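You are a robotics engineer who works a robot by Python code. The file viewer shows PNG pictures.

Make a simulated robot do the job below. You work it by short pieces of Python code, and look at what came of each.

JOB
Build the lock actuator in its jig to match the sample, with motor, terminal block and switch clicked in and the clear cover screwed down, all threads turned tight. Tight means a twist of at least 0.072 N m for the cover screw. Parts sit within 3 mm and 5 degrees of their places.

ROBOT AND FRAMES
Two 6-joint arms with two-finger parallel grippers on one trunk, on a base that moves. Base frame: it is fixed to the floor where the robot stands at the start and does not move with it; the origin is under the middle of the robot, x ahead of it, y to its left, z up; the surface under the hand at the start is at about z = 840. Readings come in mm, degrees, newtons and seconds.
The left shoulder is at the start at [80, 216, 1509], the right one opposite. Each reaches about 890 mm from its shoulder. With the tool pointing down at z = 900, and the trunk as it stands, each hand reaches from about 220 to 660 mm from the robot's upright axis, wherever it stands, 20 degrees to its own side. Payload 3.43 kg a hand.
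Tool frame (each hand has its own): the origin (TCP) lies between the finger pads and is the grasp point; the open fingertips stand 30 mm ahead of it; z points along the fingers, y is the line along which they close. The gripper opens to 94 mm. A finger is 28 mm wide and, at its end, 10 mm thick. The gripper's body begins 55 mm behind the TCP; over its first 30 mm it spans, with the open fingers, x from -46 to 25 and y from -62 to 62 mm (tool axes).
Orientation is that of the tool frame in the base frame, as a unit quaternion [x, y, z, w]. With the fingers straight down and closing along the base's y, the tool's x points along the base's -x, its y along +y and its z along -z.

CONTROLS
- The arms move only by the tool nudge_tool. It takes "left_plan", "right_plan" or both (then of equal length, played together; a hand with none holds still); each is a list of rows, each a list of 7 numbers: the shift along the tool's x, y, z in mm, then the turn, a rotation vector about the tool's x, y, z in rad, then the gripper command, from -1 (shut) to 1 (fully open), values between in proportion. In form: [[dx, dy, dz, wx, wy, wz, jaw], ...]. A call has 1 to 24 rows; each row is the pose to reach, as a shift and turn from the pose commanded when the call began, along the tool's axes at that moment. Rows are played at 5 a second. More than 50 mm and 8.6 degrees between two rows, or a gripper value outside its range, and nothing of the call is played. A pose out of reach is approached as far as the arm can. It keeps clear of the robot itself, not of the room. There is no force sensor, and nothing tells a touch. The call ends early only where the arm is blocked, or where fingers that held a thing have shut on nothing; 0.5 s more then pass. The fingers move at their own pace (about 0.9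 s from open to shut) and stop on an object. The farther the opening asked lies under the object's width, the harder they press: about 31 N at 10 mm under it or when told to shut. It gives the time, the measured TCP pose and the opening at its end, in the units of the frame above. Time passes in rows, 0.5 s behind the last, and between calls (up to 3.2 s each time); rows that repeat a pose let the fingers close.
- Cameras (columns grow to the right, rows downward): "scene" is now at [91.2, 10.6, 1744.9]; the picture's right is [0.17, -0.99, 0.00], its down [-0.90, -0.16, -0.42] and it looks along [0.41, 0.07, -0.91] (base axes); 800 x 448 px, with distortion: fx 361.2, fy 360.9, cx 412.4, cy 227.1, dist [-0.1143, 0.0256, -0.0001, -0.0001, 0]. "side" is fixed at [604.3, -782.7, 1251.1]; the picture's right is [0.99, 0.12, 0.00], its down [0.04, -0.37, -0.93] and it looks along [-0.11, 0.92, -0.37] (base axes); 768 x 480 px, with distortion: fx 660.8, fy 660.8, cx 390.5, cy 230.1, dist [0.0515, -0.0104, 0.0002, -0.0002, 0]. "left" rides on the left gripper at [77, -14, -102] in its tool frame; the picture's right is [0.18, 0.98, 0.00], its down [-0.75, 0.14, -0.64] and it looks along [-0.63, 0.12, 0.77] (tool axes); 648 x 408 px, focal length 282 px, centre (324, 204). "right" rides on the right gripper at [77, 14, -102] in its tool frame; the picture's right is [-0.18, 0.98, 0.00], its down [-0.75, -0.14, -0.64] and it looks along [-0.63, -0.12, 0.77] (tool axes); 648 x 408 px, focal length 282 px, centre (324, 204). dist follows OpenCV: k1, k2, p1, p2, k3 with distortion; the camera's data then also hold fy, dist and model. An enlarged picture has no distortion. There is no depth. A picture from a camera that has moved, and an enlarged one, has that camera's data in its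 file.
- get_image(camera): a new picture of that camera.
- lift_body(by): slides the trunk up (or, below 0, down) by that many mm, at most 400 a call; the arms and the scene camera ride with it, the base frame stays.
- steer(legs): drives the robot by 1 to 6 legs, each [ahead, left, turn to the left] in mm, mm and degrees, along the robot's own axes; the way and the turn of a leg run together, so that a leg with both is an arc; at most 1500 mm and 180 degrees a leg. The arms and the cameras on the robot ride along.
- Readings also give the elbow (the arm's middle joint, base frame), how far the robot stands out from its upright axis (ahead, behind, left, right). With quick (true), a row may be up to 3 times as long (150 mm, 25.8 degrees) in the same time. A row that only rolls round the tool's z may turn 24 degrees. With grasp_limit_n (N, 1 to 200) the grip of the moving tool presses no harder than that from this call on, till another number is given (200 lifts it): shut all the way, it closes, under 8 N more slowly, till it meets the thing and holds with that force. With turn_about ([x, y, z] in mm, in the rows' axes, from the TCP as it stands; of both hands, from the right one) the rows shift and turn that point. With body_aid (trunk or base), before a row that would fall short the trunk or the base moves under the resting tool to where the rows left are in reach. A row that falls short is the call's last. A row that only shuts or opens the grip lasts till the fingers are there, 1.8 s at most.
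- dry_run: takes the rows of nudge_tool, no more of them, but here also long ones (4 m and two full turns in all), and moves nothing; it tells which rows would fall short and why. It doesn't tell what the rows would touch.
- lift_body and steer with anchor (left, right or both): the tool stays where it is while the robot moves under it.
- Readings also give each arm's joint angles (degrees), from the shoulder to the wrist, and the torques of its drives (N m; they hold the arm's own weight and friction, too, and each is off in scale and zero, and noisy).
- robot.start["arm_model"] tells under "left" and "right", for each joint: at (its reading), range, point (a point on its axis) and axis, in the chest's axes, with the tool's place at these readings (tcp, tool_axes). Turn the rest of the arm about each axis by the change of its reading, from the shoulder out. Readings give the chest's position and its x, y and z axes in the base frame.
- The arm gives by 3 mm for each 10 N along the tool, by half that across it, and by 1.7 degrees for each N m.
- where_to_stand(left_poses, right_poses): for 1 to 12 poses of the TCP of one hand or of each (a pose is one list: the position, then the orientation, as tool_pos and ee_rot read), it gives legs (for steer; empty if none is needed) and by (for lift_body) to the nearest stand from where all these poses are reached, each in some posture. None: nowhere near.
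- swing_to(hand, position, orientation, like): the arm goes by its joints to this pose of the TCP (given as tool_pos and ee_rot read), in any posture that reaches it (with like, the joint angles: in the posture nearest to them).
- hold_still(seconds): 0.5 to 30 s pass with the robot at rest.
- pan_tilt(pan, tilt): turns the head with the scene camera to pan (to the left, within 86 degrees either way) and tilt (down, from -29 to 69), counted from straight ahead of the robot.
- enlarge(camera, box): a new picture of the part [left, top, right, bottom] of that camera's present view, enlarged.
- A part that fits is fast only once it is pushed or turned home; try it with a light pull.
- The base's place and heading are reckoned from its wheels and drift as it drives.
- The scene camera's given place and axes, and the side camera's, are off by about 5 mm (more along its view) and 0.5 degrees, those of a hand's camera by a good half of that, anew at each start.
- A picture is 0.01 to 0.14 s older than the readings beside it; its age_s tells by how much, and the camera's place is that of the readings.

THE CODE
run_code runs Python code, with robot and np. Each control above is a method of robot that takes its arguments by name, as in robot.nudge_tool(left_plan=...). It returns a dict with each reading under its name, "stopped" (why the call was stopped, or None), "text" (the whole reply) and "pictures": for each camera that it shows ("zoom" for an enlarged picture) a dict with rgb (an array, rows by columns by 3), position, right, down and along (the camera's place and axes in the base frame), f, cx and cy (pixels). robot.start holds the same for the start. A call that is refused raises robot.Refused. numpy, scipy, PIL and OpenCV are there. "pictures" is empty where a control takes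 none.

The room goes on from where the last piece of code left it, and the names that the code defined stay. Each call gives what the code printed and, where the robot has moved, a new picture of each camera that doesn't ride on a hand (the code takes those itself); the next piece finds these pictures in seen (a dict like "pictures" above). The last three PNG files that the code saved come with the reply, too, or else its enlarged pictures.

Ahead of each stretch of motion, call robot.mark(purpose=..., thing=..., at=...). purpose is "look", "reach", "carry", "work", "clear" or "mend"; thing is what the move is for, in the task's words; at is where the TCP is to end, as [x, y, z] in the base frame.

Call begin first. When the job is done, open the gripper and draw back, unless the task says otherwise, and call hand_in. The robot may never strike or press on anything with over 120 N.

Request:
begin()

```text
The code runs in /workdir/runs/start0.
t: 0.0
left_tool_pos: [568.3, 290.7, 1063.4]
left_ee_rot: [0.0, 1.0, -0.001, 0.0]
left_width: 93.9
left_joint angles: [8.7, 24.2, 0.0, 85.8, 0.0, -110.0, -8.7]
left_joint torques: [-0.01, 14.75, -0.23, 7.71, 0.19, -0.12, -0.03]
left_elbow: [261.7, 243.3, 1193.3]
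right_tool_pos: [506.1, -115.0, 1062.1]
right_ee_rot: [-0.001, 1.0, 0.0, 0.0]
right_width: 93.9
right_joint angles: [-13.3, 15.7, 0.0, 98.8, 0.0, -114.5, 13.3]
right_joint torques: [1.29, 12.12, -0.89, 9.35, 0.1, -0.03, 0.12]
right_elbow: [211.2, -185.9, 1170.4]
trunk travel left (down, up): [-840.0, 0.0]
robot x, y, heading: [1.5, 3.5, -0.1]
stands out: [614.0, 332.0, 353.0, 304.0]
chest position: [0.9, 0.7, 1509.1]
chest axes: [[1.0, 0.0, -0.0003], [0.0, 1.0, 0.0], [0.0003, 0.0, 1.0]]
head pan, tilt: [9.9, 65.3]
at 0 s; pictures: scene, side
```

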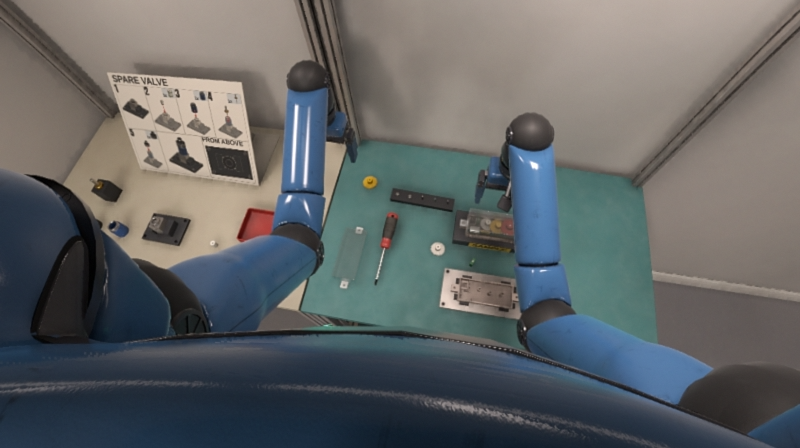

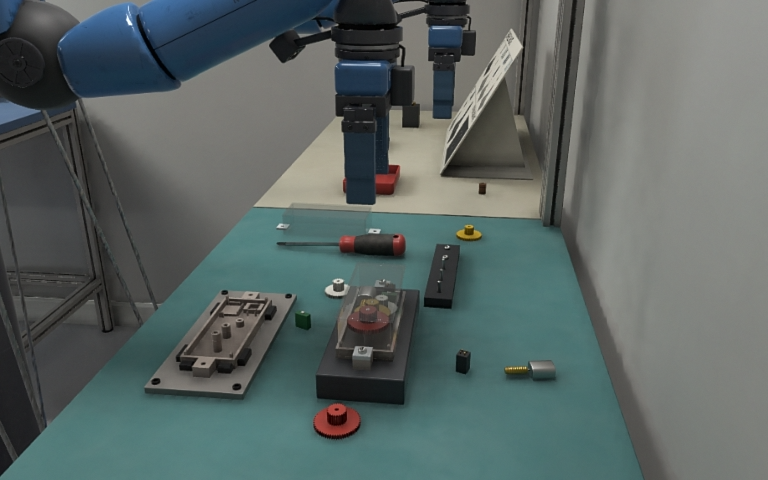

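```python
from PIL import Image
import cv2, json
print(robot.start.keys())
print(robot.start['arm_model'])
def save(p,name):
    Image.fromarray(p['rgb']).save(name)
r=robot.enlarge(camera='side',box=[130,270,330,410]); 
print(r['text']); p=r['pictures']['zoom']; print({k:v for k,v in p.items() if k!='rgb'}, p['rgb'].shape); save(p,'a.png')
r=robot.enlarge(camera='side',box=[290,250,460,410]); save(r['pictures']['zoom'],'b.png')
r=robot.enlarge(camera='scene',box=[420,190,540,320]); save(r['pictures']['zoom'],'c.png')
```

```text
dict_keys(['stopped', 'text', 't', 'left_tool_pos', 'left_ee_rot', 'left_width', 'left_joint angles', 'left_joint torques', 'left_elbow', 'right_tool_pos', 'right_ee_rot', 'right_width', 'right_joint angles', 'right_joint torques', 'right_elbow', 'trunk travel left (down, up)', 'robot x, y, heading', 'stands out', 'chest position', 'chest axes', 'head pan, tilt', 'pictures', 'arm_model'])
{'left': {'at': [8.73, 24.25, 0.0, 85.79, 0.0, -110.04, -8.73], 'range': [[-107.0, 107.0], [-66.0, 124.0], [0.0, 0.0], [2.0, 147.0], [-164.0, 164.0], [-115.0, 115.0], [-172.0, 172.0]], 'point': [[79.6, 215.6, 102.1], [79.6, 215.6, 0.2], [123.8, 222.4, -98.9], [260.2, 243.3, -315.0], [367.1, 259.7, -314.9], [567.6, 290.5, -240.9], [567.6, 290.5, -310.9]], 'axis': [[-0.0003, 0.0, 1.0], [0.1519, -0.9884, 0.0], [0.0, 0.0, 0.0], [0.1519, -0.9884, 0.0], [-0.9285, -0.1426, -0.3429], [0.1519, -0.9884, -0.0001], [-0.0002, -0.0001, 1.0]], 'slides': [False, False, False, False, False, False, False], 'tcp': [567.6, 290.6, -445.9], 'tool_axes': [[-1.0, 0.0, -0.0002], [0.0, 1.0, 0.0001], [0.0002, 0.0001, -1.0]]}, 'right': {'at': [-13.33, 15.66, 0.0, 98.8, 0.0, -114.45, 13.33], 'range': [[-107.0, 107.0], [-66.0, 124.0], [0.0, 0.0], [2.0, 147.0], [-164.0, 164.0], [-115.0, 115.0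], [-172.0, 172.0]], 'point': [[79.6, -215.7, 102.1], [79.6, -215.7, 0.2], [108.2, -208.9, -104.5], [209.6, -184.9, -338.7], [314.5, -160.0, -330.3], [505.7, -114.7, -240.9], [505.8, -114.7, -310.9]], 'axis': [[0.0003, 0.0, -1.0], [0.2306, -0.973, 0.0], [0.0, 0.0, 0.0], [0.2306, -0.973, 0.0], [0.8856, 0.2099, 0.4142], [0.2306, -0.9731, 0.0001], [0.0003, 0.0, -1.0]], 'slides': [False, False, False, False, False, False, False], 'tcp': [505.8, -114.7, -445.9], 'tool_axes': [[-1.0, 0.0, -0.0003], [0.0, 1.0, 0.0], [0.0003, 0.0, -1.0]]}}
3.44 times; it has an f, cx and cy of its own
{'position': array([ 604.3, -782.7, 1251.1]), 'right': array([0.9934, 0.1151, 0.    ]), 'down': array([ 0.0427, -0.3683, -0.9287]), 'along': array([-0.1069,  0.9226, -0.3708]), 'f': 2272.6, 'cx': 931.7, 'cy': -136.0, 'age_s': 0.052} (480, 768, 3)
at 0 s; pictures: a.png, b.png, c.png
```

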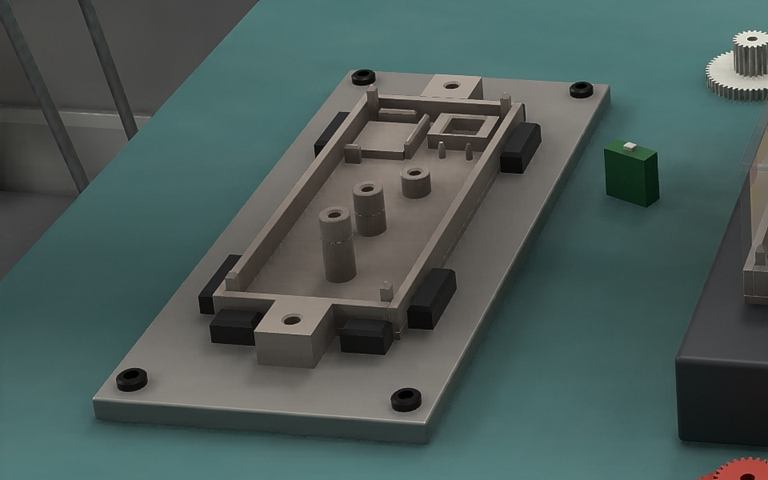

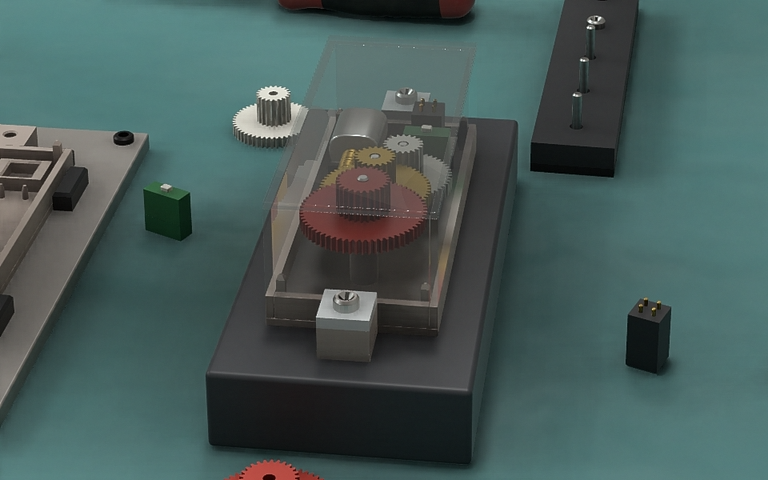

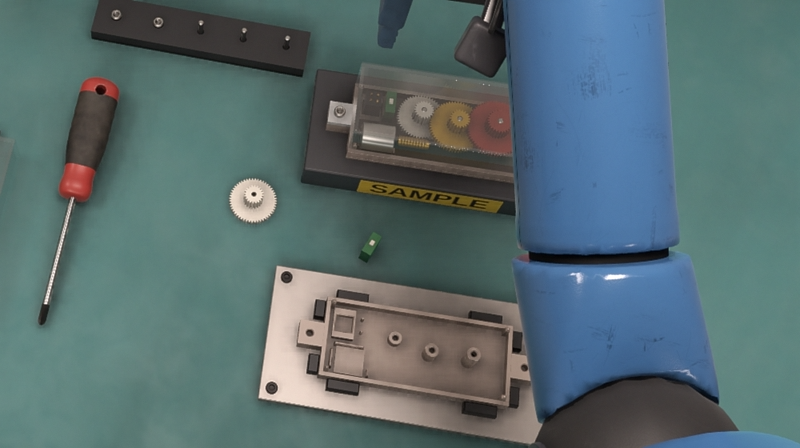

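```python
def zoom(cam,box,name):
    r=robot.enlarge(camera=cam,box=box); p=r['pictures']['zoom']; save(p,name); return p
def pic(cam,name):
    r=robot.get_image(camera=cam); p=r['pictures'][cam]; save(p,name); return p
R0=pic('right','a.png'); L0=pic('left','b.png')
print({k:v for k,v in R0.items() if k!='rgb'})
print({k:v for k,v in robot.start['pictures']['scene'].items() if k!='rgb'})
S1=zoom('scene',[320,165,460,300],'c.png')
```

```text
{'position': array([ 431. , -100.2, 1163.9]), 'right': array([1.842e-01, 9.829e-01, 3.000e-04]), 'down': array([ 0.753 , -0.1413,  0.6427]), 'along': array([ 0.6317, -0.1181, -0.7661]), 'f': 282.5, 'cx': 324.0, 'cy': 204.0, 'age_s': 0.048}
{'position': array([  91.2,   10.6, 1744.9]), 'right': array([ 0.1717, -0.9852,  0.    ]), 'down': array([-0.8954, -0.156 , -0.417 ]), 'along': array([ 0.4108,  0.0716, -0.9089]), 'f': 361.2, 'cx': 412.4, 'cy': 227.1, 'fy': 360.9, 'dist': array([-1.143e-01,  2.560e-02, -1.000e-04, -1.000e-04,  0.000e+00]), 'model': 'radial', 'age_s': 0.028}
at 0 s; pictures: a.png, b.png, c.png
```

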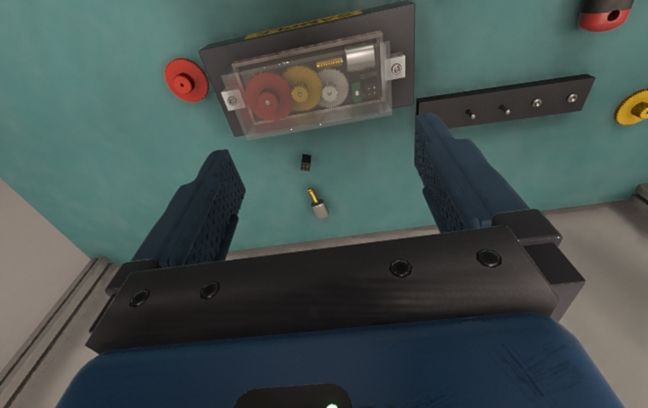

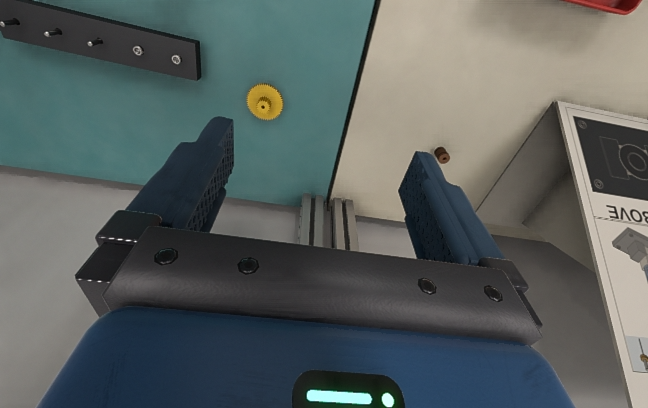

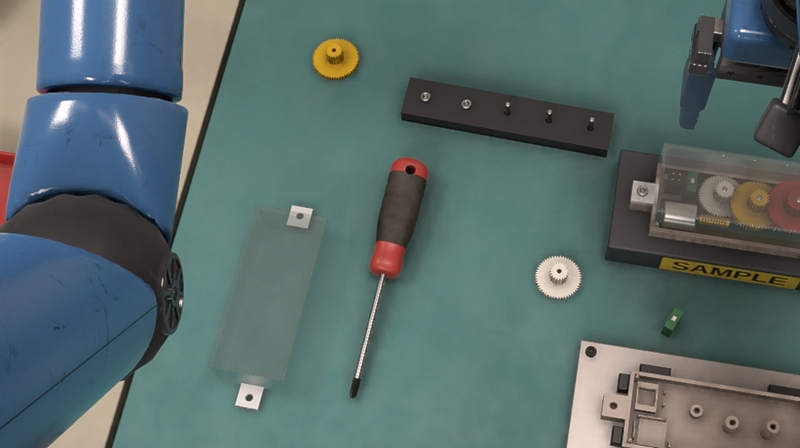

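```python
Rs=zoom('right',[215,20,415,146],'a.png')
Rs2=zoom('right',[305,35,413,110],'b.png')
Rs3=zoom('right',[260,140,368,225],'c.png')
```

```text
at 0 s; pictures: a.png, b.png, c.png
```

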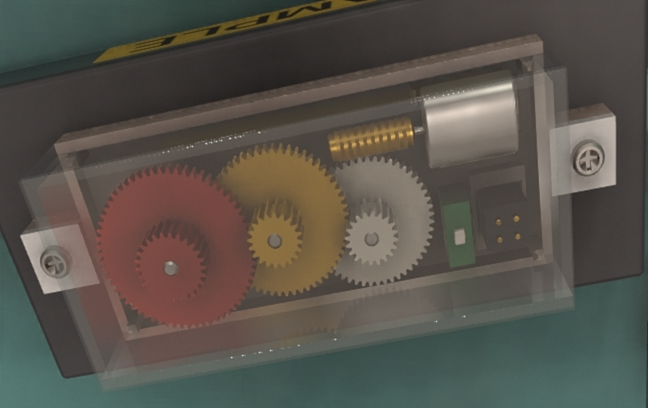

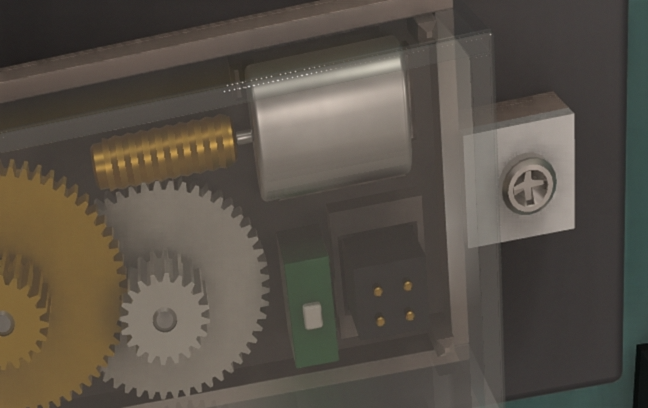

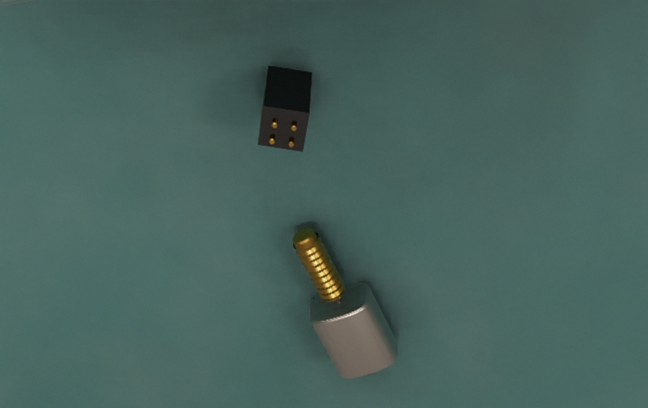

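```python
from scipy.spatial.transform import Rotation as Rot
def ray(p,u,v):
    if 'dist' in p:
        K=np.array([[p['f'],0,p['cx']],[0,p['fy'],p['cy']],[0,0,1]])
        x,y=cv2.undistortPoints(np.array([[[u,v]]],float),K,np.array(p['dist']))[0,0]
    else:
        x=(u-p['cx'])/p['f']; y=(v-p['cy'])/p['f']
    d=np.array(p['right'])*x+np.array(p['down'])*y+np.array(p['along'])
    return np.array(p['position'],float), d/np.linalg.norm(d)
def onz(p,u,v,z):
    o,d=ray(p,u,v); return o+d*(z-o[2])/d[2]
def proj(p,X):
    X=np.array(X,float); d=X-np.array(p['position'])
    M=np.array([p['right'],p['down'],p['along']]).T
    c=np.linalg.solve(M,d.T).T
    x=c[...,0]/c[...,2]; y=c[...,1]/c[...,2]
    if 'dist' in p:
        k=p['dist']; r2=x*x+y*y; s=1+k[0]*r2+k[1]*r2*r2
        xx=x*s+2*k[2]*x*y+k[3]*(r2+2*x*x); yy=y*s+k[2]*(r2+2*y*y)+2*k[3]*x*y
        return np.stack([p['cx']+p['f']*xx,p['cy']+p['fy']*yy],-1)
    return np.stack([p['cx']+p['f']*x,p['cy']+p['f']*y],-1)
def tri(obs):
    A=np.zeros((3,3));b=np.zeros(3);rs=[]
    for p,u,v in obs:
        o,d=ray(p,u,v);M=np.eye(3)-np.outer(d,d);A+=M;b+=M@o;rs.append((o,M))
    X=np.linalg.solve(A,b)
    return X,[round(float(np.linalg.norm(M@(X-o))),2) for o,M in rs]
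np.set_printoptions(precision=2,suppress=True,linewidth=150)
H1=zoom('side',[195,285,300,350],'a.png')
H2=zoom('side',[160,320,265,385],'b.png')
H3=zoom('scene',[440,265,525,315],'c.png')
```

```text
at 0 s; pictures: a.png, b.png, c.png
```

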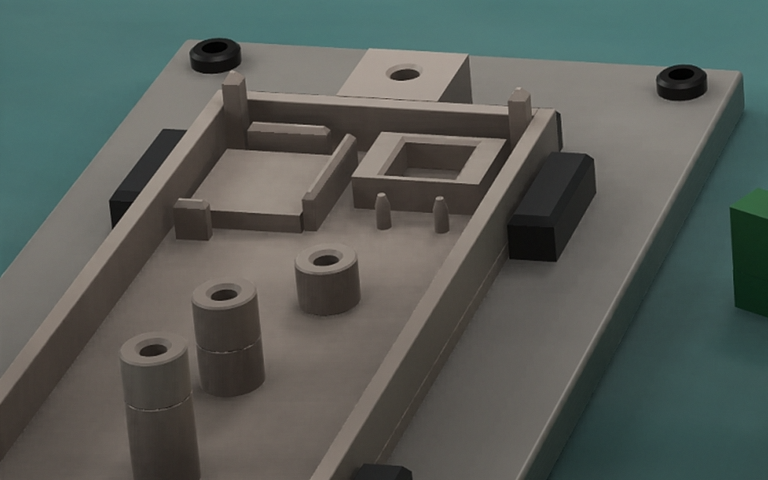

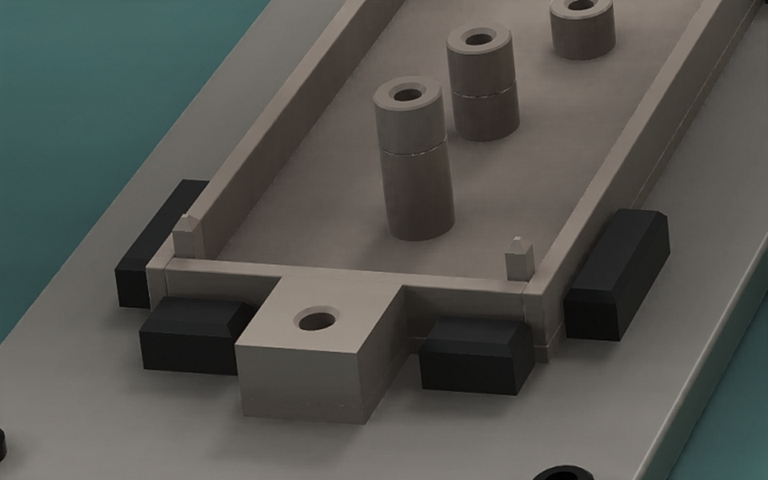

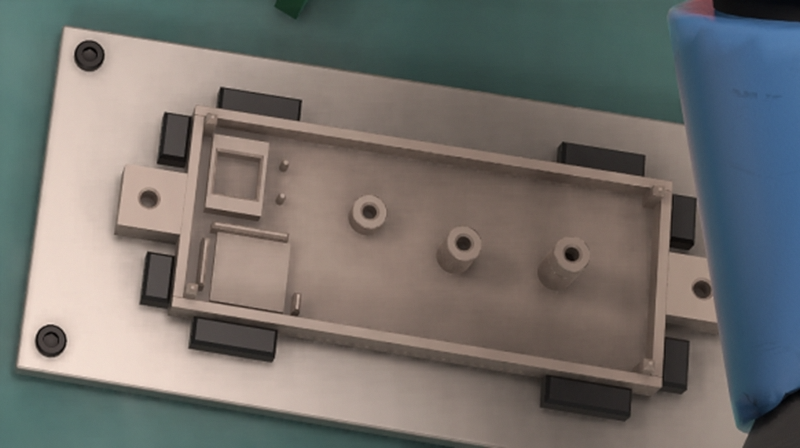

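```python
pts={
'earL':[(H1,403,72),(H3,149,198)],
'earR':[(H2,317,318),(H3,702,288)],
'b1':[(H1,326,258),(H3,369,211)],
'b2':[(H1,224,292),(H3,464,243)],
'b3':[(H1,153,347),(H3,572,254)],
'boltFL':[(H1,682,73),(H3,89,54)],
'boltNL':[(H1,215,47),(H3,50,340)],
'pegF':[(H1,441,198),(H3,285,163)],
'pegN':[(H1,382,194),(H3,282,197)],
'postFL':[(H1,520,89),(H3,212,118)],
'postNL':[(H1,232,72),(H3,192,288)],
'postFR':[(H2,519,238),(H3,659,190)],
'postNR':[(H2,186,215),(H3,649,364)],
'plateFL':[(H1,742,72),(H3,65,27)],
'plateNL':[(H1,188,40),(H3,18,368)],
}
for k,o in pts.items(): print(k,*tri(o))
P1=zoom('side',[400,225,500,310],'a.png')
C1=zoom('side',[268,190,412,270],'b.png')
M1=zoom('side',[445,335,565,400],'c.png')
```

```text
earL [341.84 -53.43 862.08] [2.03, 2.03]
earR [ 342.46 -211.28  862.61] [2.41, 2.41]
b1 [ 349.12 -116.21  861.05] [2.13, 2.13]
b2 [ 342.15 -142.42  869.23] [2.1, 2.1]
b3 [ 342.15 -171.31  876.29] [2.15, 2.15]
boltFL [384.78 -31.09 852.95] [1.82, 1.82]
boltNL [298.96 -31.33 853.03] [1.68, 1.68]
pegF [359.95 -91.08 858.92] [1.85, 1.85]
pegN [349.83 -91.25 859.08] [1.77, 1.77]
postFL [367.06 -67.86 867.64] [1.72, 1.72]
postNL [316.72 -68.1  867.99] [1.84, 1.84]
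postFR [ 367.31 -196.16  868.22] [2.15, 2.15]
postNR [ 317.05 -196.25  868.43] [2.09, 2.09]
plateFL [393.24 -23.01 849.42] [1.61, 1.61]
plateNL [290.5  -23.47 849.86] [1.4, 1.4]
at 0 s; pictures: a.png, b.png, c.png
```

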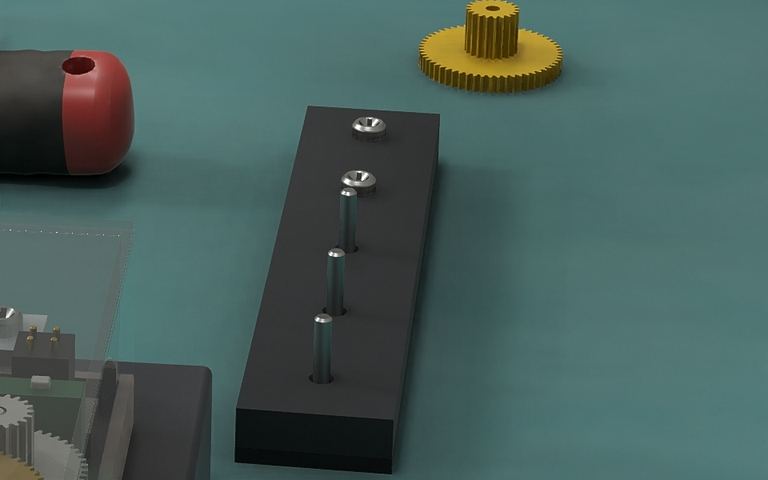

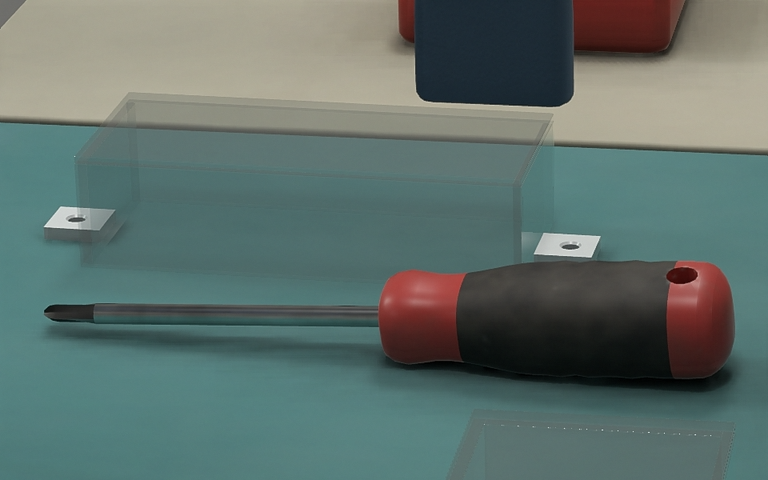

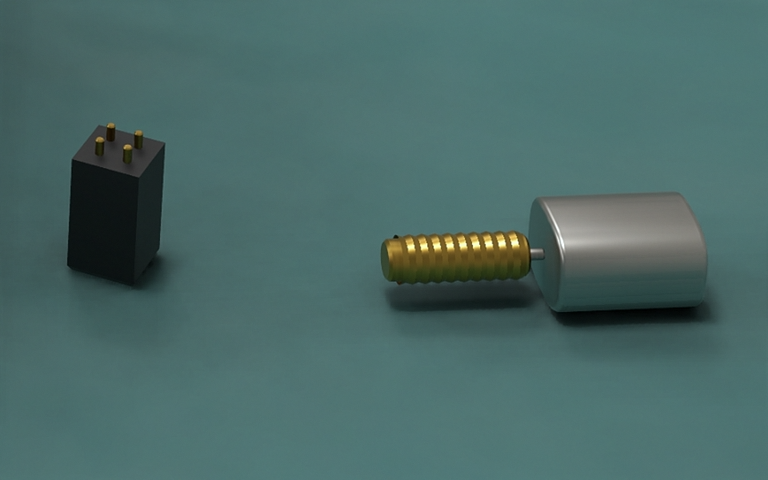

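```python
Sa1=zoom('side',[325,265,425,330],'a.png')
Sa2=zoom('side',[315,310,415,375],'b.png')
Sw1=zoom('side',[275,272,375,337],'c.png')
```

```text
at 0 s; pictures: a.png, b.png, c.png
```

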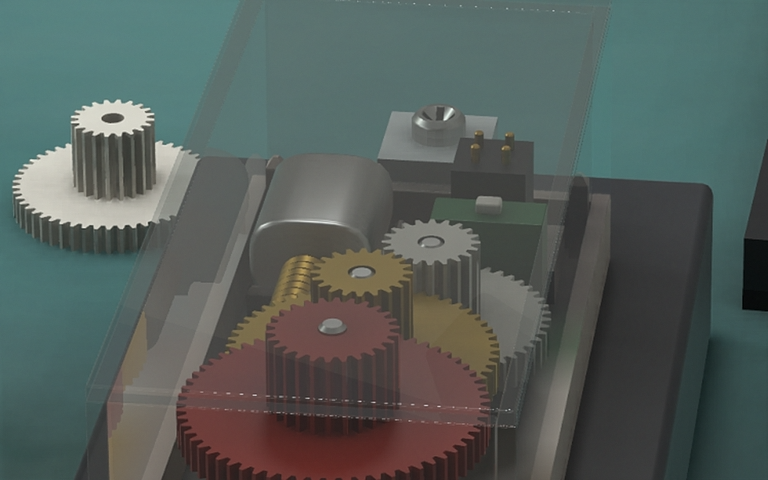

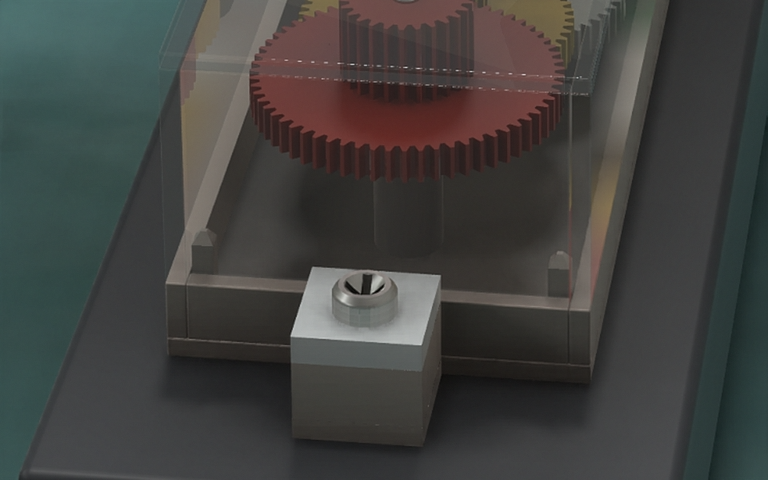

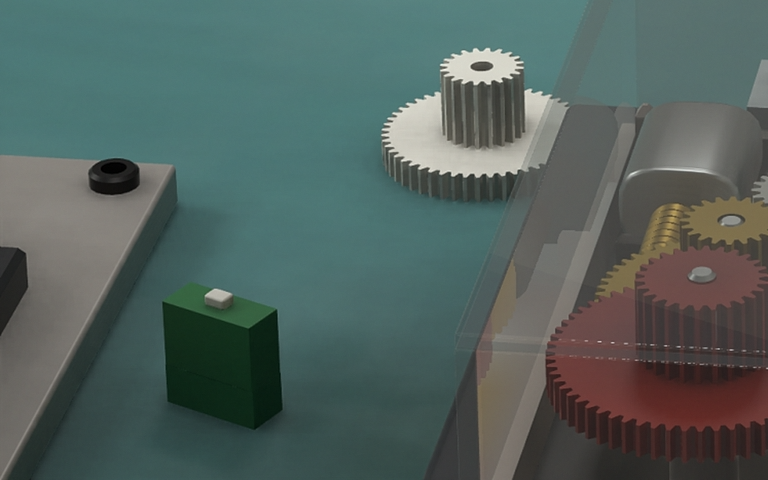

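```python
Sa3=zoom('scene',[448,203,523,253],'a.png')
Rk1=zoom('right',[455,55,648,140],'b.png')
Lk1=zoom('left',[0,0,210,110],'c.png')
```

```text
at 0 s; pictures: a.png, b.png, c.png
```

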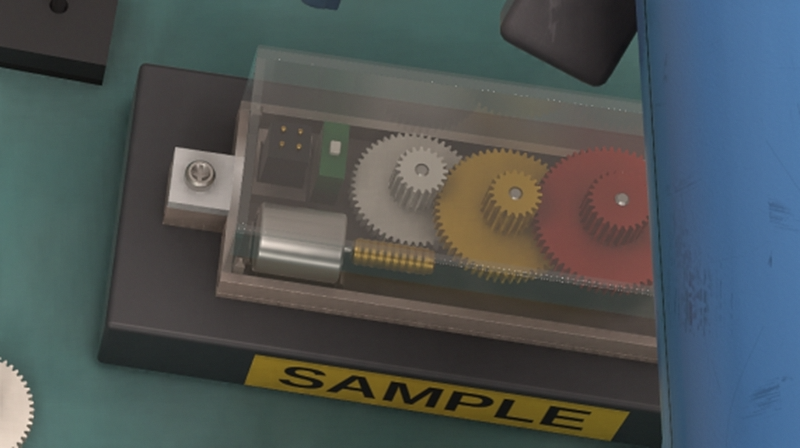

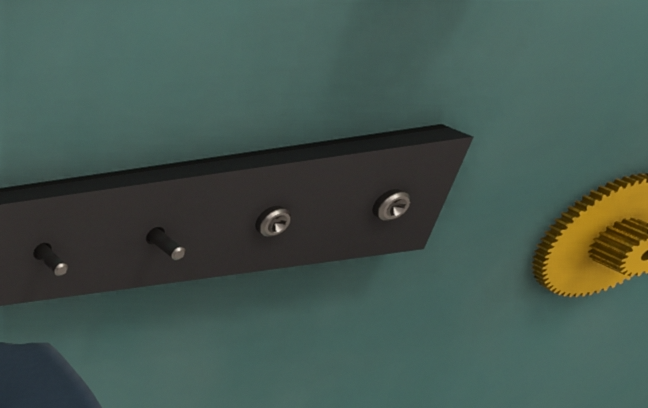

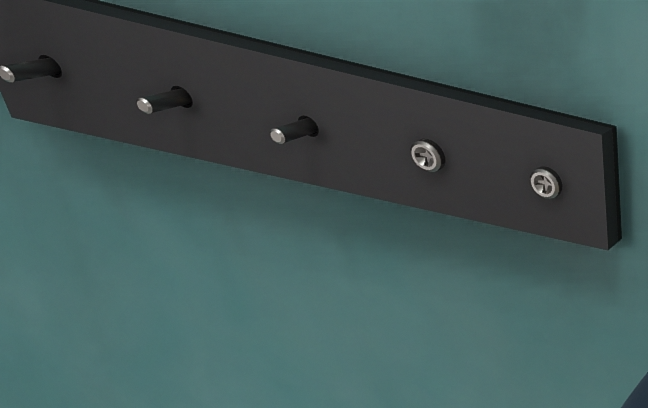

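```python
Sk1=zoom('scene',[358,165,462,223],'a.png')
Sw2=zoom('scene',[420,235,490,275],'b.png')
Fi1=zoom('side',[315,140,425,210],'c.png')
```

```text
at 0 s; pictures: a.png, b.png, c.png
```

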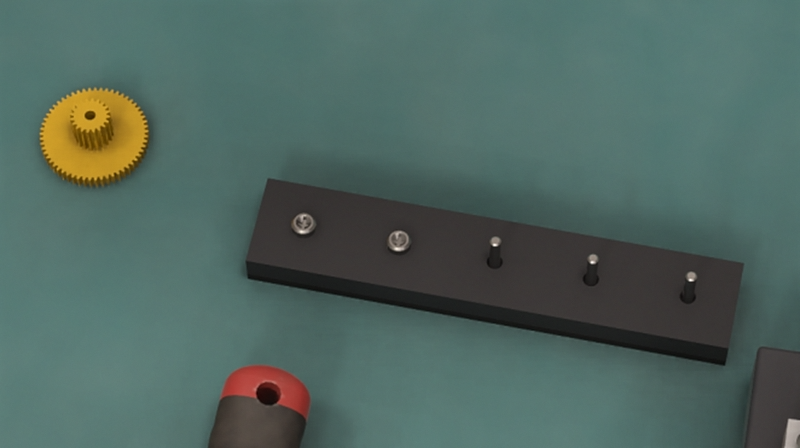

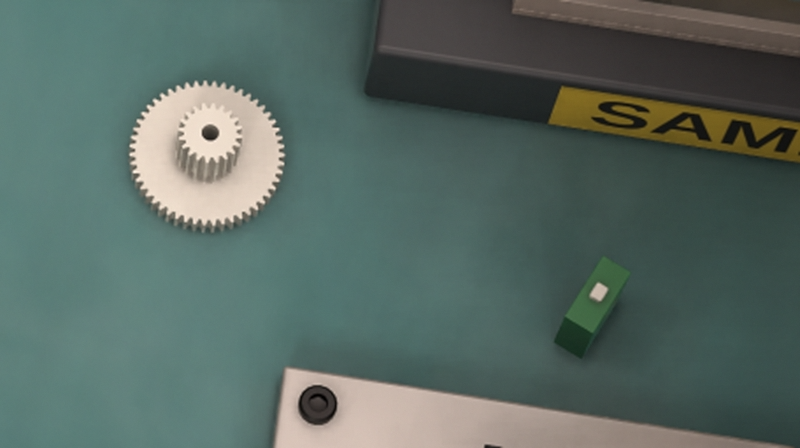

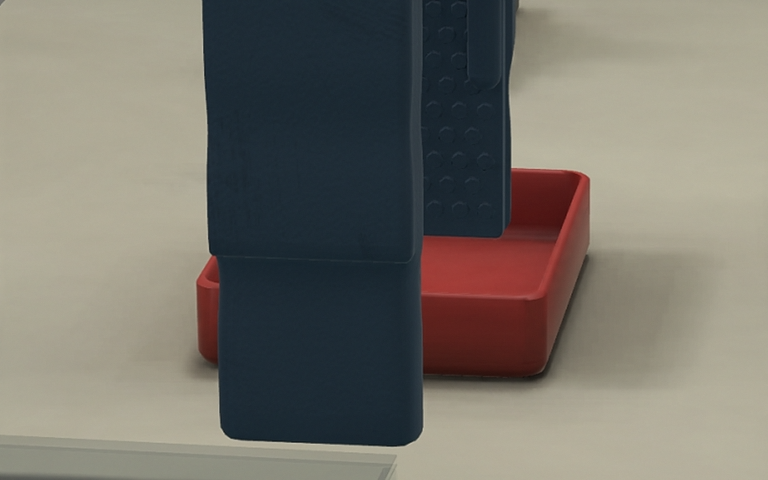

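```python
Rg1=zoom('side',[290,385,390,447],'a.png')
Rg2=zoom('right',[150,40,258,115],'b.png')
Yg1=zoom('left',[210,68,318,136],'c.png')
```

```text
at 0 s; pictures: a.png, b.png, c.png
```

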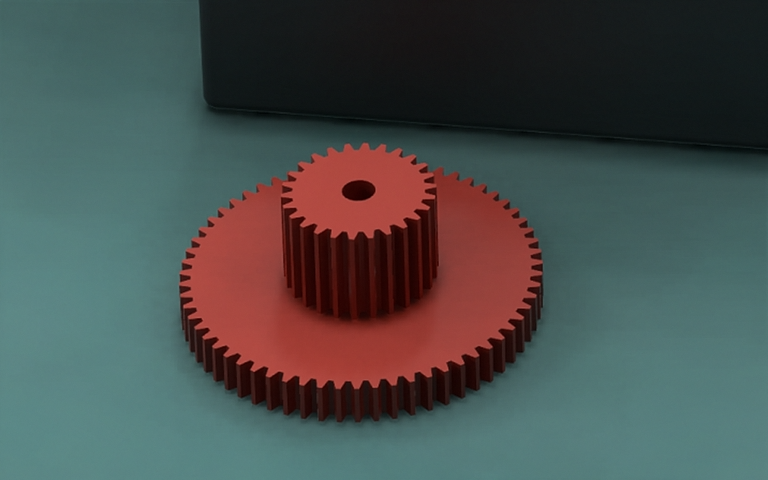

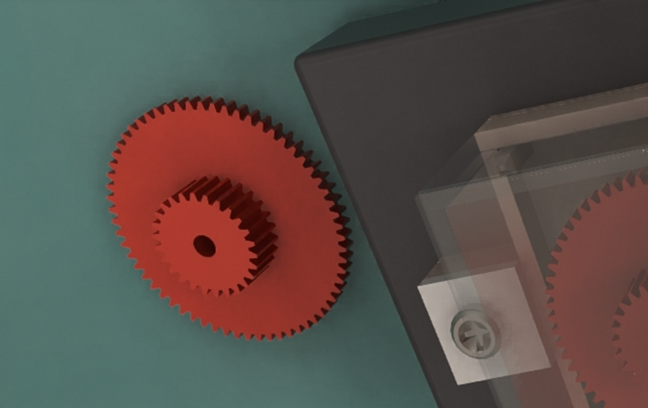

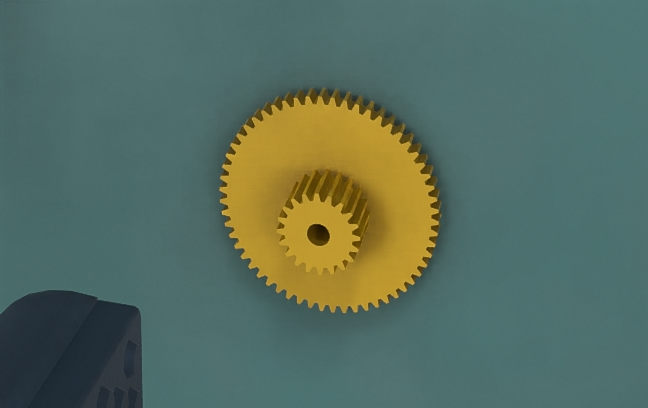

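```python
Fr1=zoom('right',[170,140,278,208],'a.png')
Fr2=zoom('right',[385,105,493,173],'b.png')
Yg2=zoom('side',[420,205,520,267],'c.png')
```

```text
at 0 s; pictures: a.png, b.png, c.png
```

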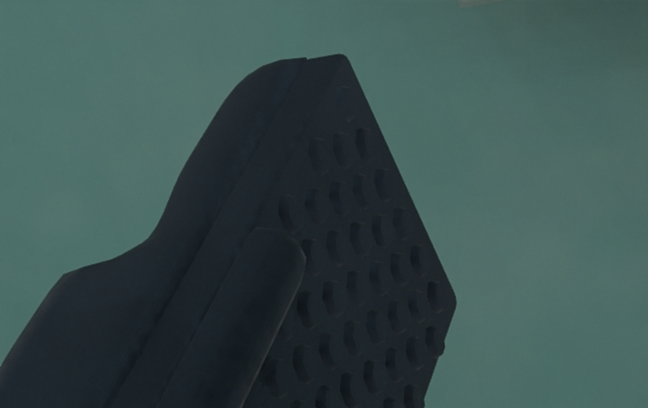

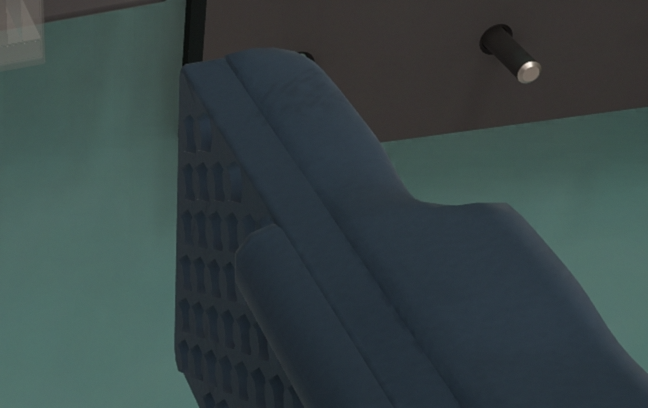

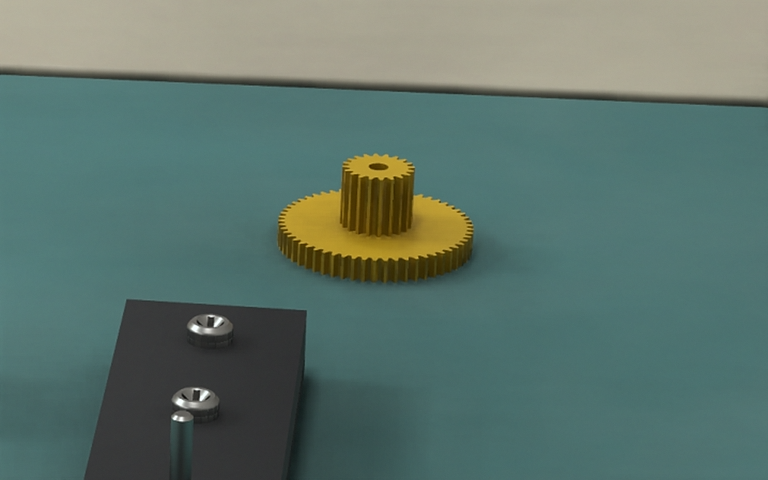

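```python
from scipy.optimize import least_squares
ST=dict(robot.start)
def pose(h,r=None):
    r=r or ST
    return np.array(r[h+'_tool_pos'],float), Rot.from_quat(r[h+'_ee_rot']).as_matrix()
print(ST['right_tool_pos'],ST['right_ee_rot'],ST['right_joint angles'])
r=robot.get_image(camera='right'); print(r.keys())
def tag(p,cam):
    p['cam']=cam; p['st']={k:v for k,v in ST.items() if k not in('pictures','arm_model','text')}; return p
for p in [H1,H2,P1,C1,M1,Sa1,Sa2,Sw1,Fi1,Rg1,Yg2]: tag(p,'side')
for p in [H3,S1,Sa3,Sk1,Sw2]: tag(p,'scene')
for p in [R0,Rs,Rs2,Rs3,Rk1,Rg2,Fr1,Fr2]: tag(p,'right')
for p in [L0,Lk1,Yg1]: tag(p,'left')
def zoom(cam,box,name=None):
    r=robot.enlarge(camera=cam,box=[float(b) for b in box]); p=r['pictures']['zoom']
    if name: save(p,name)
    return tag(p,cam)
def pic(cam,name=None):
    r=robot.get_image(camera=cam); p=r['pictures'][cam]
    if name: save(p,name)
    return tag(p,cam)
def bright(p,name,g=0.55):
    Image.fromarray((255*(p['rgb']/255.)**g).astype(np.uint8)).save(name)
Fl1=zoom('left',[150,108,282,191]); bright(Fl1,'a.png')
Fl2=zoom('left',[360,140,468,208]); bright(Fl2,'b.png')
Fi2=zoom('side',[395,70,495,132]); bright(Fi2,'c.png')
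for p,h in((R0,'right'),(L0,'left')):
    t,R=pose(h); print(R.T@(p['position']-t), R.T@p['right'],R.T@p['down'],R.T@p['along'])
```

```text
[506.1, -115.0, 1062.1] [-0.001, 1.0, 0.0, 0.0] [-13.3, 15.7, 0.0, 98.8, 0.0, -114.5, 13.3]
dict_keys(['stopped', 'text', 'taken', 'pictures'])
[  75.07   14.95 -101.8 ] [-0.19  0.98 -0.  ] [-0.75 -0.14 -0.64] [-0.63 -0.12  0.77]
[  78.2   -15.   -101.67] [ 0.18  0.98 -0.  ] [-0.75  0.14 -0.64] [-0.63  0.12  0.77]
at 0 s; pictures: a.png, b.png, c.png
```

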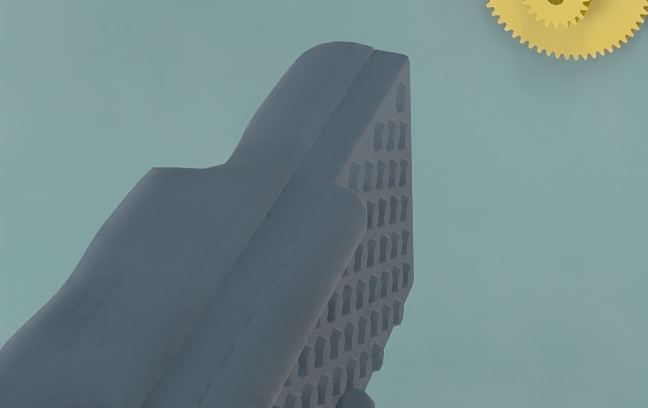

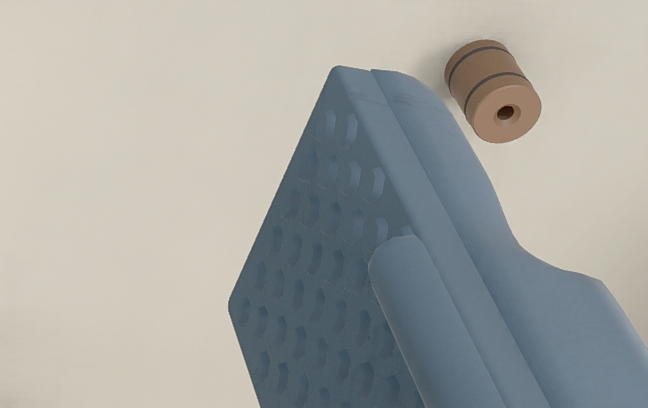

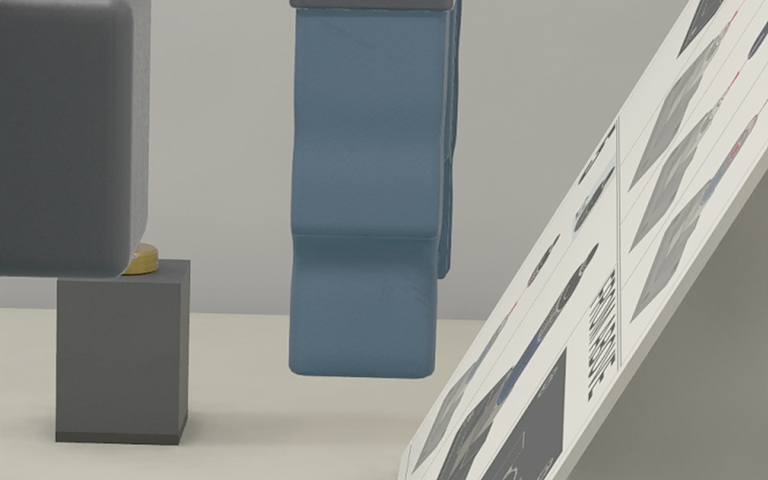

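```python
CAMS=['side','scene','right','left']
COR={c:np.zeros(6) for c in CAMS}
def camM(p,cor=None):
    cor=(cor or COR)[p['cam']]
    M=np.array([p['right'],p['down'],p['along']]).T
    U,_,Vt=np.linalg.svd(M); M=U@Vt
    return np.array(p['position'])+M@cor[3:], M@Rot.from_rotvec(cor[:3]).as_matrix()
def cc(p):
    o,M=camM(p); q=dict(p); q['position']=o; q['right'],q['down'],q['along']=M.T; return q
def T(obs): return tri([(cc(p),u,v) for p,u,v in obs])
def Z(p,u,v,z): return onz(cc(p),u,v,z)
def PJ(p,X): return proj(cc(p),X)
W=dict(pts)
W.update({
'yg':[(Yg2,378.5,166.5),(Sk1,90,115.5),(Yg1,318,234.5)],
'rg':[(Rg1,358.5,190),(Rg2,204.5,246)],
'wg':[(Sw1,481.5,66),(Sw2,210,132.5)],
'sw':[(Sw1,218.5,294.5),(Sw2,599,291)],
'scr1':[(Yg2,210,321.5),(Sk1,303.5,222.5),(Rk1,396,206.5),(Lk1,544,184)],
'scr2':[(Yg2,195.5,395),(Sk1,399.5,240),(Rk1,276,223),(Lk1,425,156.5)],
'pin1':[(P1,348.5,191),(Sk1,496,241.5),(Rk1,178,253.5),(Lk1,277,136.5)],
'pin2':[(P1,336.5,251.5),(Sk1,593.5,259),(Rk1,60.5,269),(Lk1,143.5,105.5),(Fr2,529,72)],
'pin3':[(P1,323,317.5),(Sk1,691.5,276.5),(Lk1,7,73.5)],
'rkNL':[(Yg2,127,299.5),(Sk1,246,260),(Rk1,473,136),(Lk1,602,134)],
'rkFL':[(Yg2,307,310.5),(Sk1,268,178.5),(Rk1,425,249),(Lk1,608.5,250)],
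'rkFR':[(P1,394,418.5),(Sk1,743.5,263.5),(Lk1,12,118)],
'rkNR':[(P1,237,408),(Sk1,727.5,347)],
'rkNRb':[(P1,235,461),(Sk1,724.5,364.5)],
'sscrL':[(Sa1,438.5,113),(Sa3,200.5,172),(Rs2,530,189)],
'sscrR':[(Sa2,365,282),(Rg2,473,336)],
'sp1':[(Sa1,431,241),(Sa3,421.5,170),(Rs2,164.5,320)],
'sp2':[(Sa1,361.5,271),(Sa3,515,193),(Rs,274.5,241)],
'sp3':[(Sa1,332,324),(Sa3,621.5,199),(Rs,171,268)],
'ssw':[(Sa1,489,201),(Sa3,335,147),(Rs2,312.5,317)],
'sb1':[(Sa1,479.5,133),(Sa3,280,143),(Rs2,408,287)],
'sb2':[(Sa1,510,134),(Sa3,283,128.5),(Rs2,410,317)],
'sb3':[(Sa1,475,146),(Sa3,298,146),(Rs2,378.5,292.5)],
'sb4':[(Sa1,506,147),(Sa3,301,131.5),(Rs2,380.5,322.5)],
'tb1':[(M1,99.5,139.5),(Rs3,274.5,125.5)],
'tb2':[(M1,110.5,125.5),(Rs3,294,128.5)],
'tb3':[(M1,127.5,147),(Rs3,272,141.5)],
'tb4':[(M1,139,132.5),(Rs3,291,144.5)],
})
# finger pad corner obs: (pic, hand, sx, sy, u, v)
F=[(Fr1,'right',1,-1,346,55),(Fr1,'right',-1,-1,457,303),(Fr2,'right',1,1,181,66),(Fr2,'right',-1,1,175,368),
(Fl1,'left',1,-1,409,55),(Fl1,'left',-1,-1,414,283),(Fl2,'left',1,1,335,65),(Fl2,'left',-1,1,227,308),
(Fi1,'right',-1,1,502,237),(Fi2,'left',-1,1,447,279)]
def pj2(p,o,M,X):
    c=M.T@(X-o); return np.array([p['cx']+p['f']*c[0]/c[2],p['cy']+p['f']*c[1]/c[2]])
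def BA(verbose=True):
    global COR,PAD,WX
    names=list(W); X0=np.array([T(W[n])[0] for n in names])
    x0=np.r_[np.concatenate([COR[c] for c in CAMS]),[13.5,0.5,30],X0.ravel()]
    def res(x):
        cor={c:x[6*i:6*i+6] for i,c in enumerate(CAMS)}; a,d,tz=x[24:27]; X=x[27:].reshape(-1,3); r=[]; cache={}
        def cm(p):
            if id(p) not in cache: cache[id(p)]=camM(p,cor)
            return cache[id(p)]
        for n,Xi in zip(names,X):
            for p,u,v in W[n]: r+=list((pj2(p,*cm(p),Xi)-[u,v])/1.0)
        for p,h,sx,sy,u,v in F:
            t,R=pose(h,p['st']); Xi=t+R@np.array([sx*a,sy*(p['st'][h+'_width']/2+d),tz])
            r+=list((pj2(p,*cm(p),Xi)-[u,v])/3.0)
        for c in CAMS:
            s=1 if c in('side','scene') else .6
            r+=list(cor[c][:3]/np.radians(.4*s))+list(cor[c][3:]/(np.array([4,4,6])*s))
        r+=[(a-13.5)/1,(d-.5)/.7,(tz-30)/.5]
        return np.array(r)
    s=least_squares(res,x0,loss='soft_l1',x_scale='jac'); x=s.x
    COR={c:x[6*i:6*i+6] for i,c in enumerate(CAMS)}; PAD=x[24:27]; WX=dict(zip(names,x[27:].reshape(-1,3)))
    cov=np.linalg.inv(s.jac.T@s.jac); sd=np.sqrt(np.diag(cov))
    for i,c in enumerate(CAMS): print(c,np.degrees(COR[c][:3]),COR[c][3:],'sd',np.degrees(sd[6*i:6*i+3]),sd[6*i+3:6*i+6])
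    print('pad',PAD,'rms',np.sqrt(np.mean(s.fun**2)))
    if verbose:
        for i,n in enumerate(names): print(n,WX[n],T(W[n])[1],sd[27+3*i:30+3*i])
    k=sum(2*len(W[n]) for n in names); print(s.fun[k:k+2*len(F)]*3)
BA()
```

```text
side [ 0.07 -0.04 -0.35] [ 3.18 -0.16  2.15] sd [0.11 0.09 0.16] [1.32 1.68 1.55]
scene [ 0.03 -0.2   0.38] [-1.2   1.22 -1.56] sd [0.17 0.18 0.09] [3.11 2.86 1.52]
right [-0.03  0.14  0.1 ] [-0.51 -1.15 -0.19] sd [0.16 0.11 0.08] [0.37 0.57 0.75]
left [0.06 0.17 0.06] [ 0.25  1.38 -2.18] sd [0.18 0.15 0.08] [0.48 0.61 0.9 ]
pad [13.84  0.93 30.03] rms 0.45672512504379453
earL [341.66 -48.04 858.95] [0.26, 0.26] [0.72 0.5  0.99]
earR [ 341.98 -206.18  858.72] [0.13, 0.13] [0.76 0.56 0.99]
b1 [ 348.93 -110.97  857.71] [0.12, 0.12] [0.71 0.49 0.97]
b2 [ 341.89 -137.23  865.8 ] [0.04, 0.04] [0.71 0.5  0.97]
b3 [ 341.82 -166.21  872.77] [0.01, 0.01] [0.71 0.51 0.97]
boltFL [385.02 -25.75 850.2 ] [0.0, 0.0] [0.66 0.47 0.92]
boltNL [298.72 -25.64 849.7 ] [0.08, 0.08] [0.77 0.54 1.08]
pegF [360.   -85.78 855.8 ] [0.11, 0.11] [0.69 0.48 0.95]
pegN [349.85 -85.9  855.91] [0.17, 0.17] [0.71 0.49 0.97]
postFL [367.21 -62.6  864.76] [0.17, 0.17] [0.67 0.48 0.93]
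postNL [316.47 -62.67 864.73] [0.09, 0.09] [0.73 0.51 1.02]
postFR [ 367.19 -191.12  864.7 ] [0.15, 0.15] [0.71 0.53 0.94]
postNR [ 316.55 -191.04  864.57] [0.06, 0.06] [0.77 0.55 1.03]
plateFL [393.66 -17.65 846.79] [0.21, 0.21] [0.67 0.48 0.92]
plateNL [290.33 -17.67 846.52] [0.16, 0.16] [0.79 0.55 1.11]
yg [618.44 231.91 858.31] [0.02, 0.08, 0.09] [0.59 0.41 0.92]
rg [ 496.17 -263.22  856.16] [0.02, 0.02] [0.69 0.63 0.87]
wg [444.97   8.13 857.44] [0.11, 0.11] [0.6  0.42 0.84]
sw [419.48 -86.73 860.15] [0.14, 0.14] [0.63 0.42 0.86]
scr1 [586.17 144.16 857.9 ] [0.08, 0.07, 0.11, 0.06] [0.56 0.43 0.83]
scr2 [584.81 107.99 857.87] [0.21, 0.08, 0.18, 0.14] [0.55 0.44 0.82]
pin1 [583.48  71.9  869.63] [0.07, 0.11, 0.1, 0.17] [0.53 0.41 0.79]
pin2 [582.    35.91 869.66] [0.2, 0.06, 0.24, 0.14, 0.07] [0.53 0.38 0.79]
pin3 [580.71   0.1  869.43] [0.07, 0.08, 0.09] [0.54 0.45 0.81]
rkNL [568.98 162.69 853.93] [0.02, 0.29, 0.13, 0.19] [0.57 0.44 0.84]
rkFL [604.93 161.45 854.13] [0.16, 0.2, 0.31, 0.08] [0.58 0.45 0.86]
rkFR [598.21 -18.59 854.15] [0.14, 0.29, 0.2] [0.59 0.49 0.84]
rkNR [562.49 -16.87 853.59] [0.18, 0.18] [0.59 0.48 0.81]
rkNRb [562.37 -17.08 840.  ] [0.16, 0.16] [0.62 0.5  0.82]
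sscrL [512.25 -48.04 889.82] [0.11, 0.05, 0.06] [0.49 0.31 0.76]
sscrR [ 512.2  -206.2   889.88] [0.15, 0.15] [0.59 0.49 0.81]
sp1 [ 519.18 -111.05  898.72] [0.0, 0.03, 0.03] [0.5  0.31 0.75]
sp2 [ 512.13 -137.15  906.71] [0.01, 0.07, 0.06] [0.5  0.35 0.76]
sp3 [ 512.02 -165.98  913.23] [0.1, 0.19, 0.21] [0.51 0.4  0.77]
ssw [525.24 -86.05 893.38] [0.02, 0.01, 0.02] [0.49 0.31 0.75]
sb1 [521.8  -69.88 897.37] [0.11, 0.22, 0.2] [0.48 0.31 0.75]
sb2 [526.76 -69.97 897.53] [0.02, 0.07, 0.08] [0.48 0.3  0.75]
sb3 [521.69 -74.91 897.49] [0.08, 0.04, 0.09] [0.49 0.3  0.75]
sb4 [526.69 -75.06 897.69] [0.05, 0.2, 0.15] [0.48 0.31 0.75]
tb1 [ 611.66 -159.22  864.56] [0.05, 0.05] [0.64 0.51 0.85]
tb2 [ 613.44 -154.49  864.52] [0.09, 0.09] [0.64 0.51 0.85]
tb3 [ 616.36 -160.98  864.55] [0.02, 0.02] [0.64 0.51 0.86]
tb4 [ 618.2  -156.3   864.61] [0.01, 0.01] [0.64 0.51 0.86]
[ -0.79   0.57   2.7    1.73  -0.69   0.09  -0.15 -11.79  -0.13   0.73  -0.8    3.07   0.43  -0.72   0.14  -0.95  -0.96   1.08   0.73  -2.46]
at 0 s; pictures: none, as the robot has not moved
```

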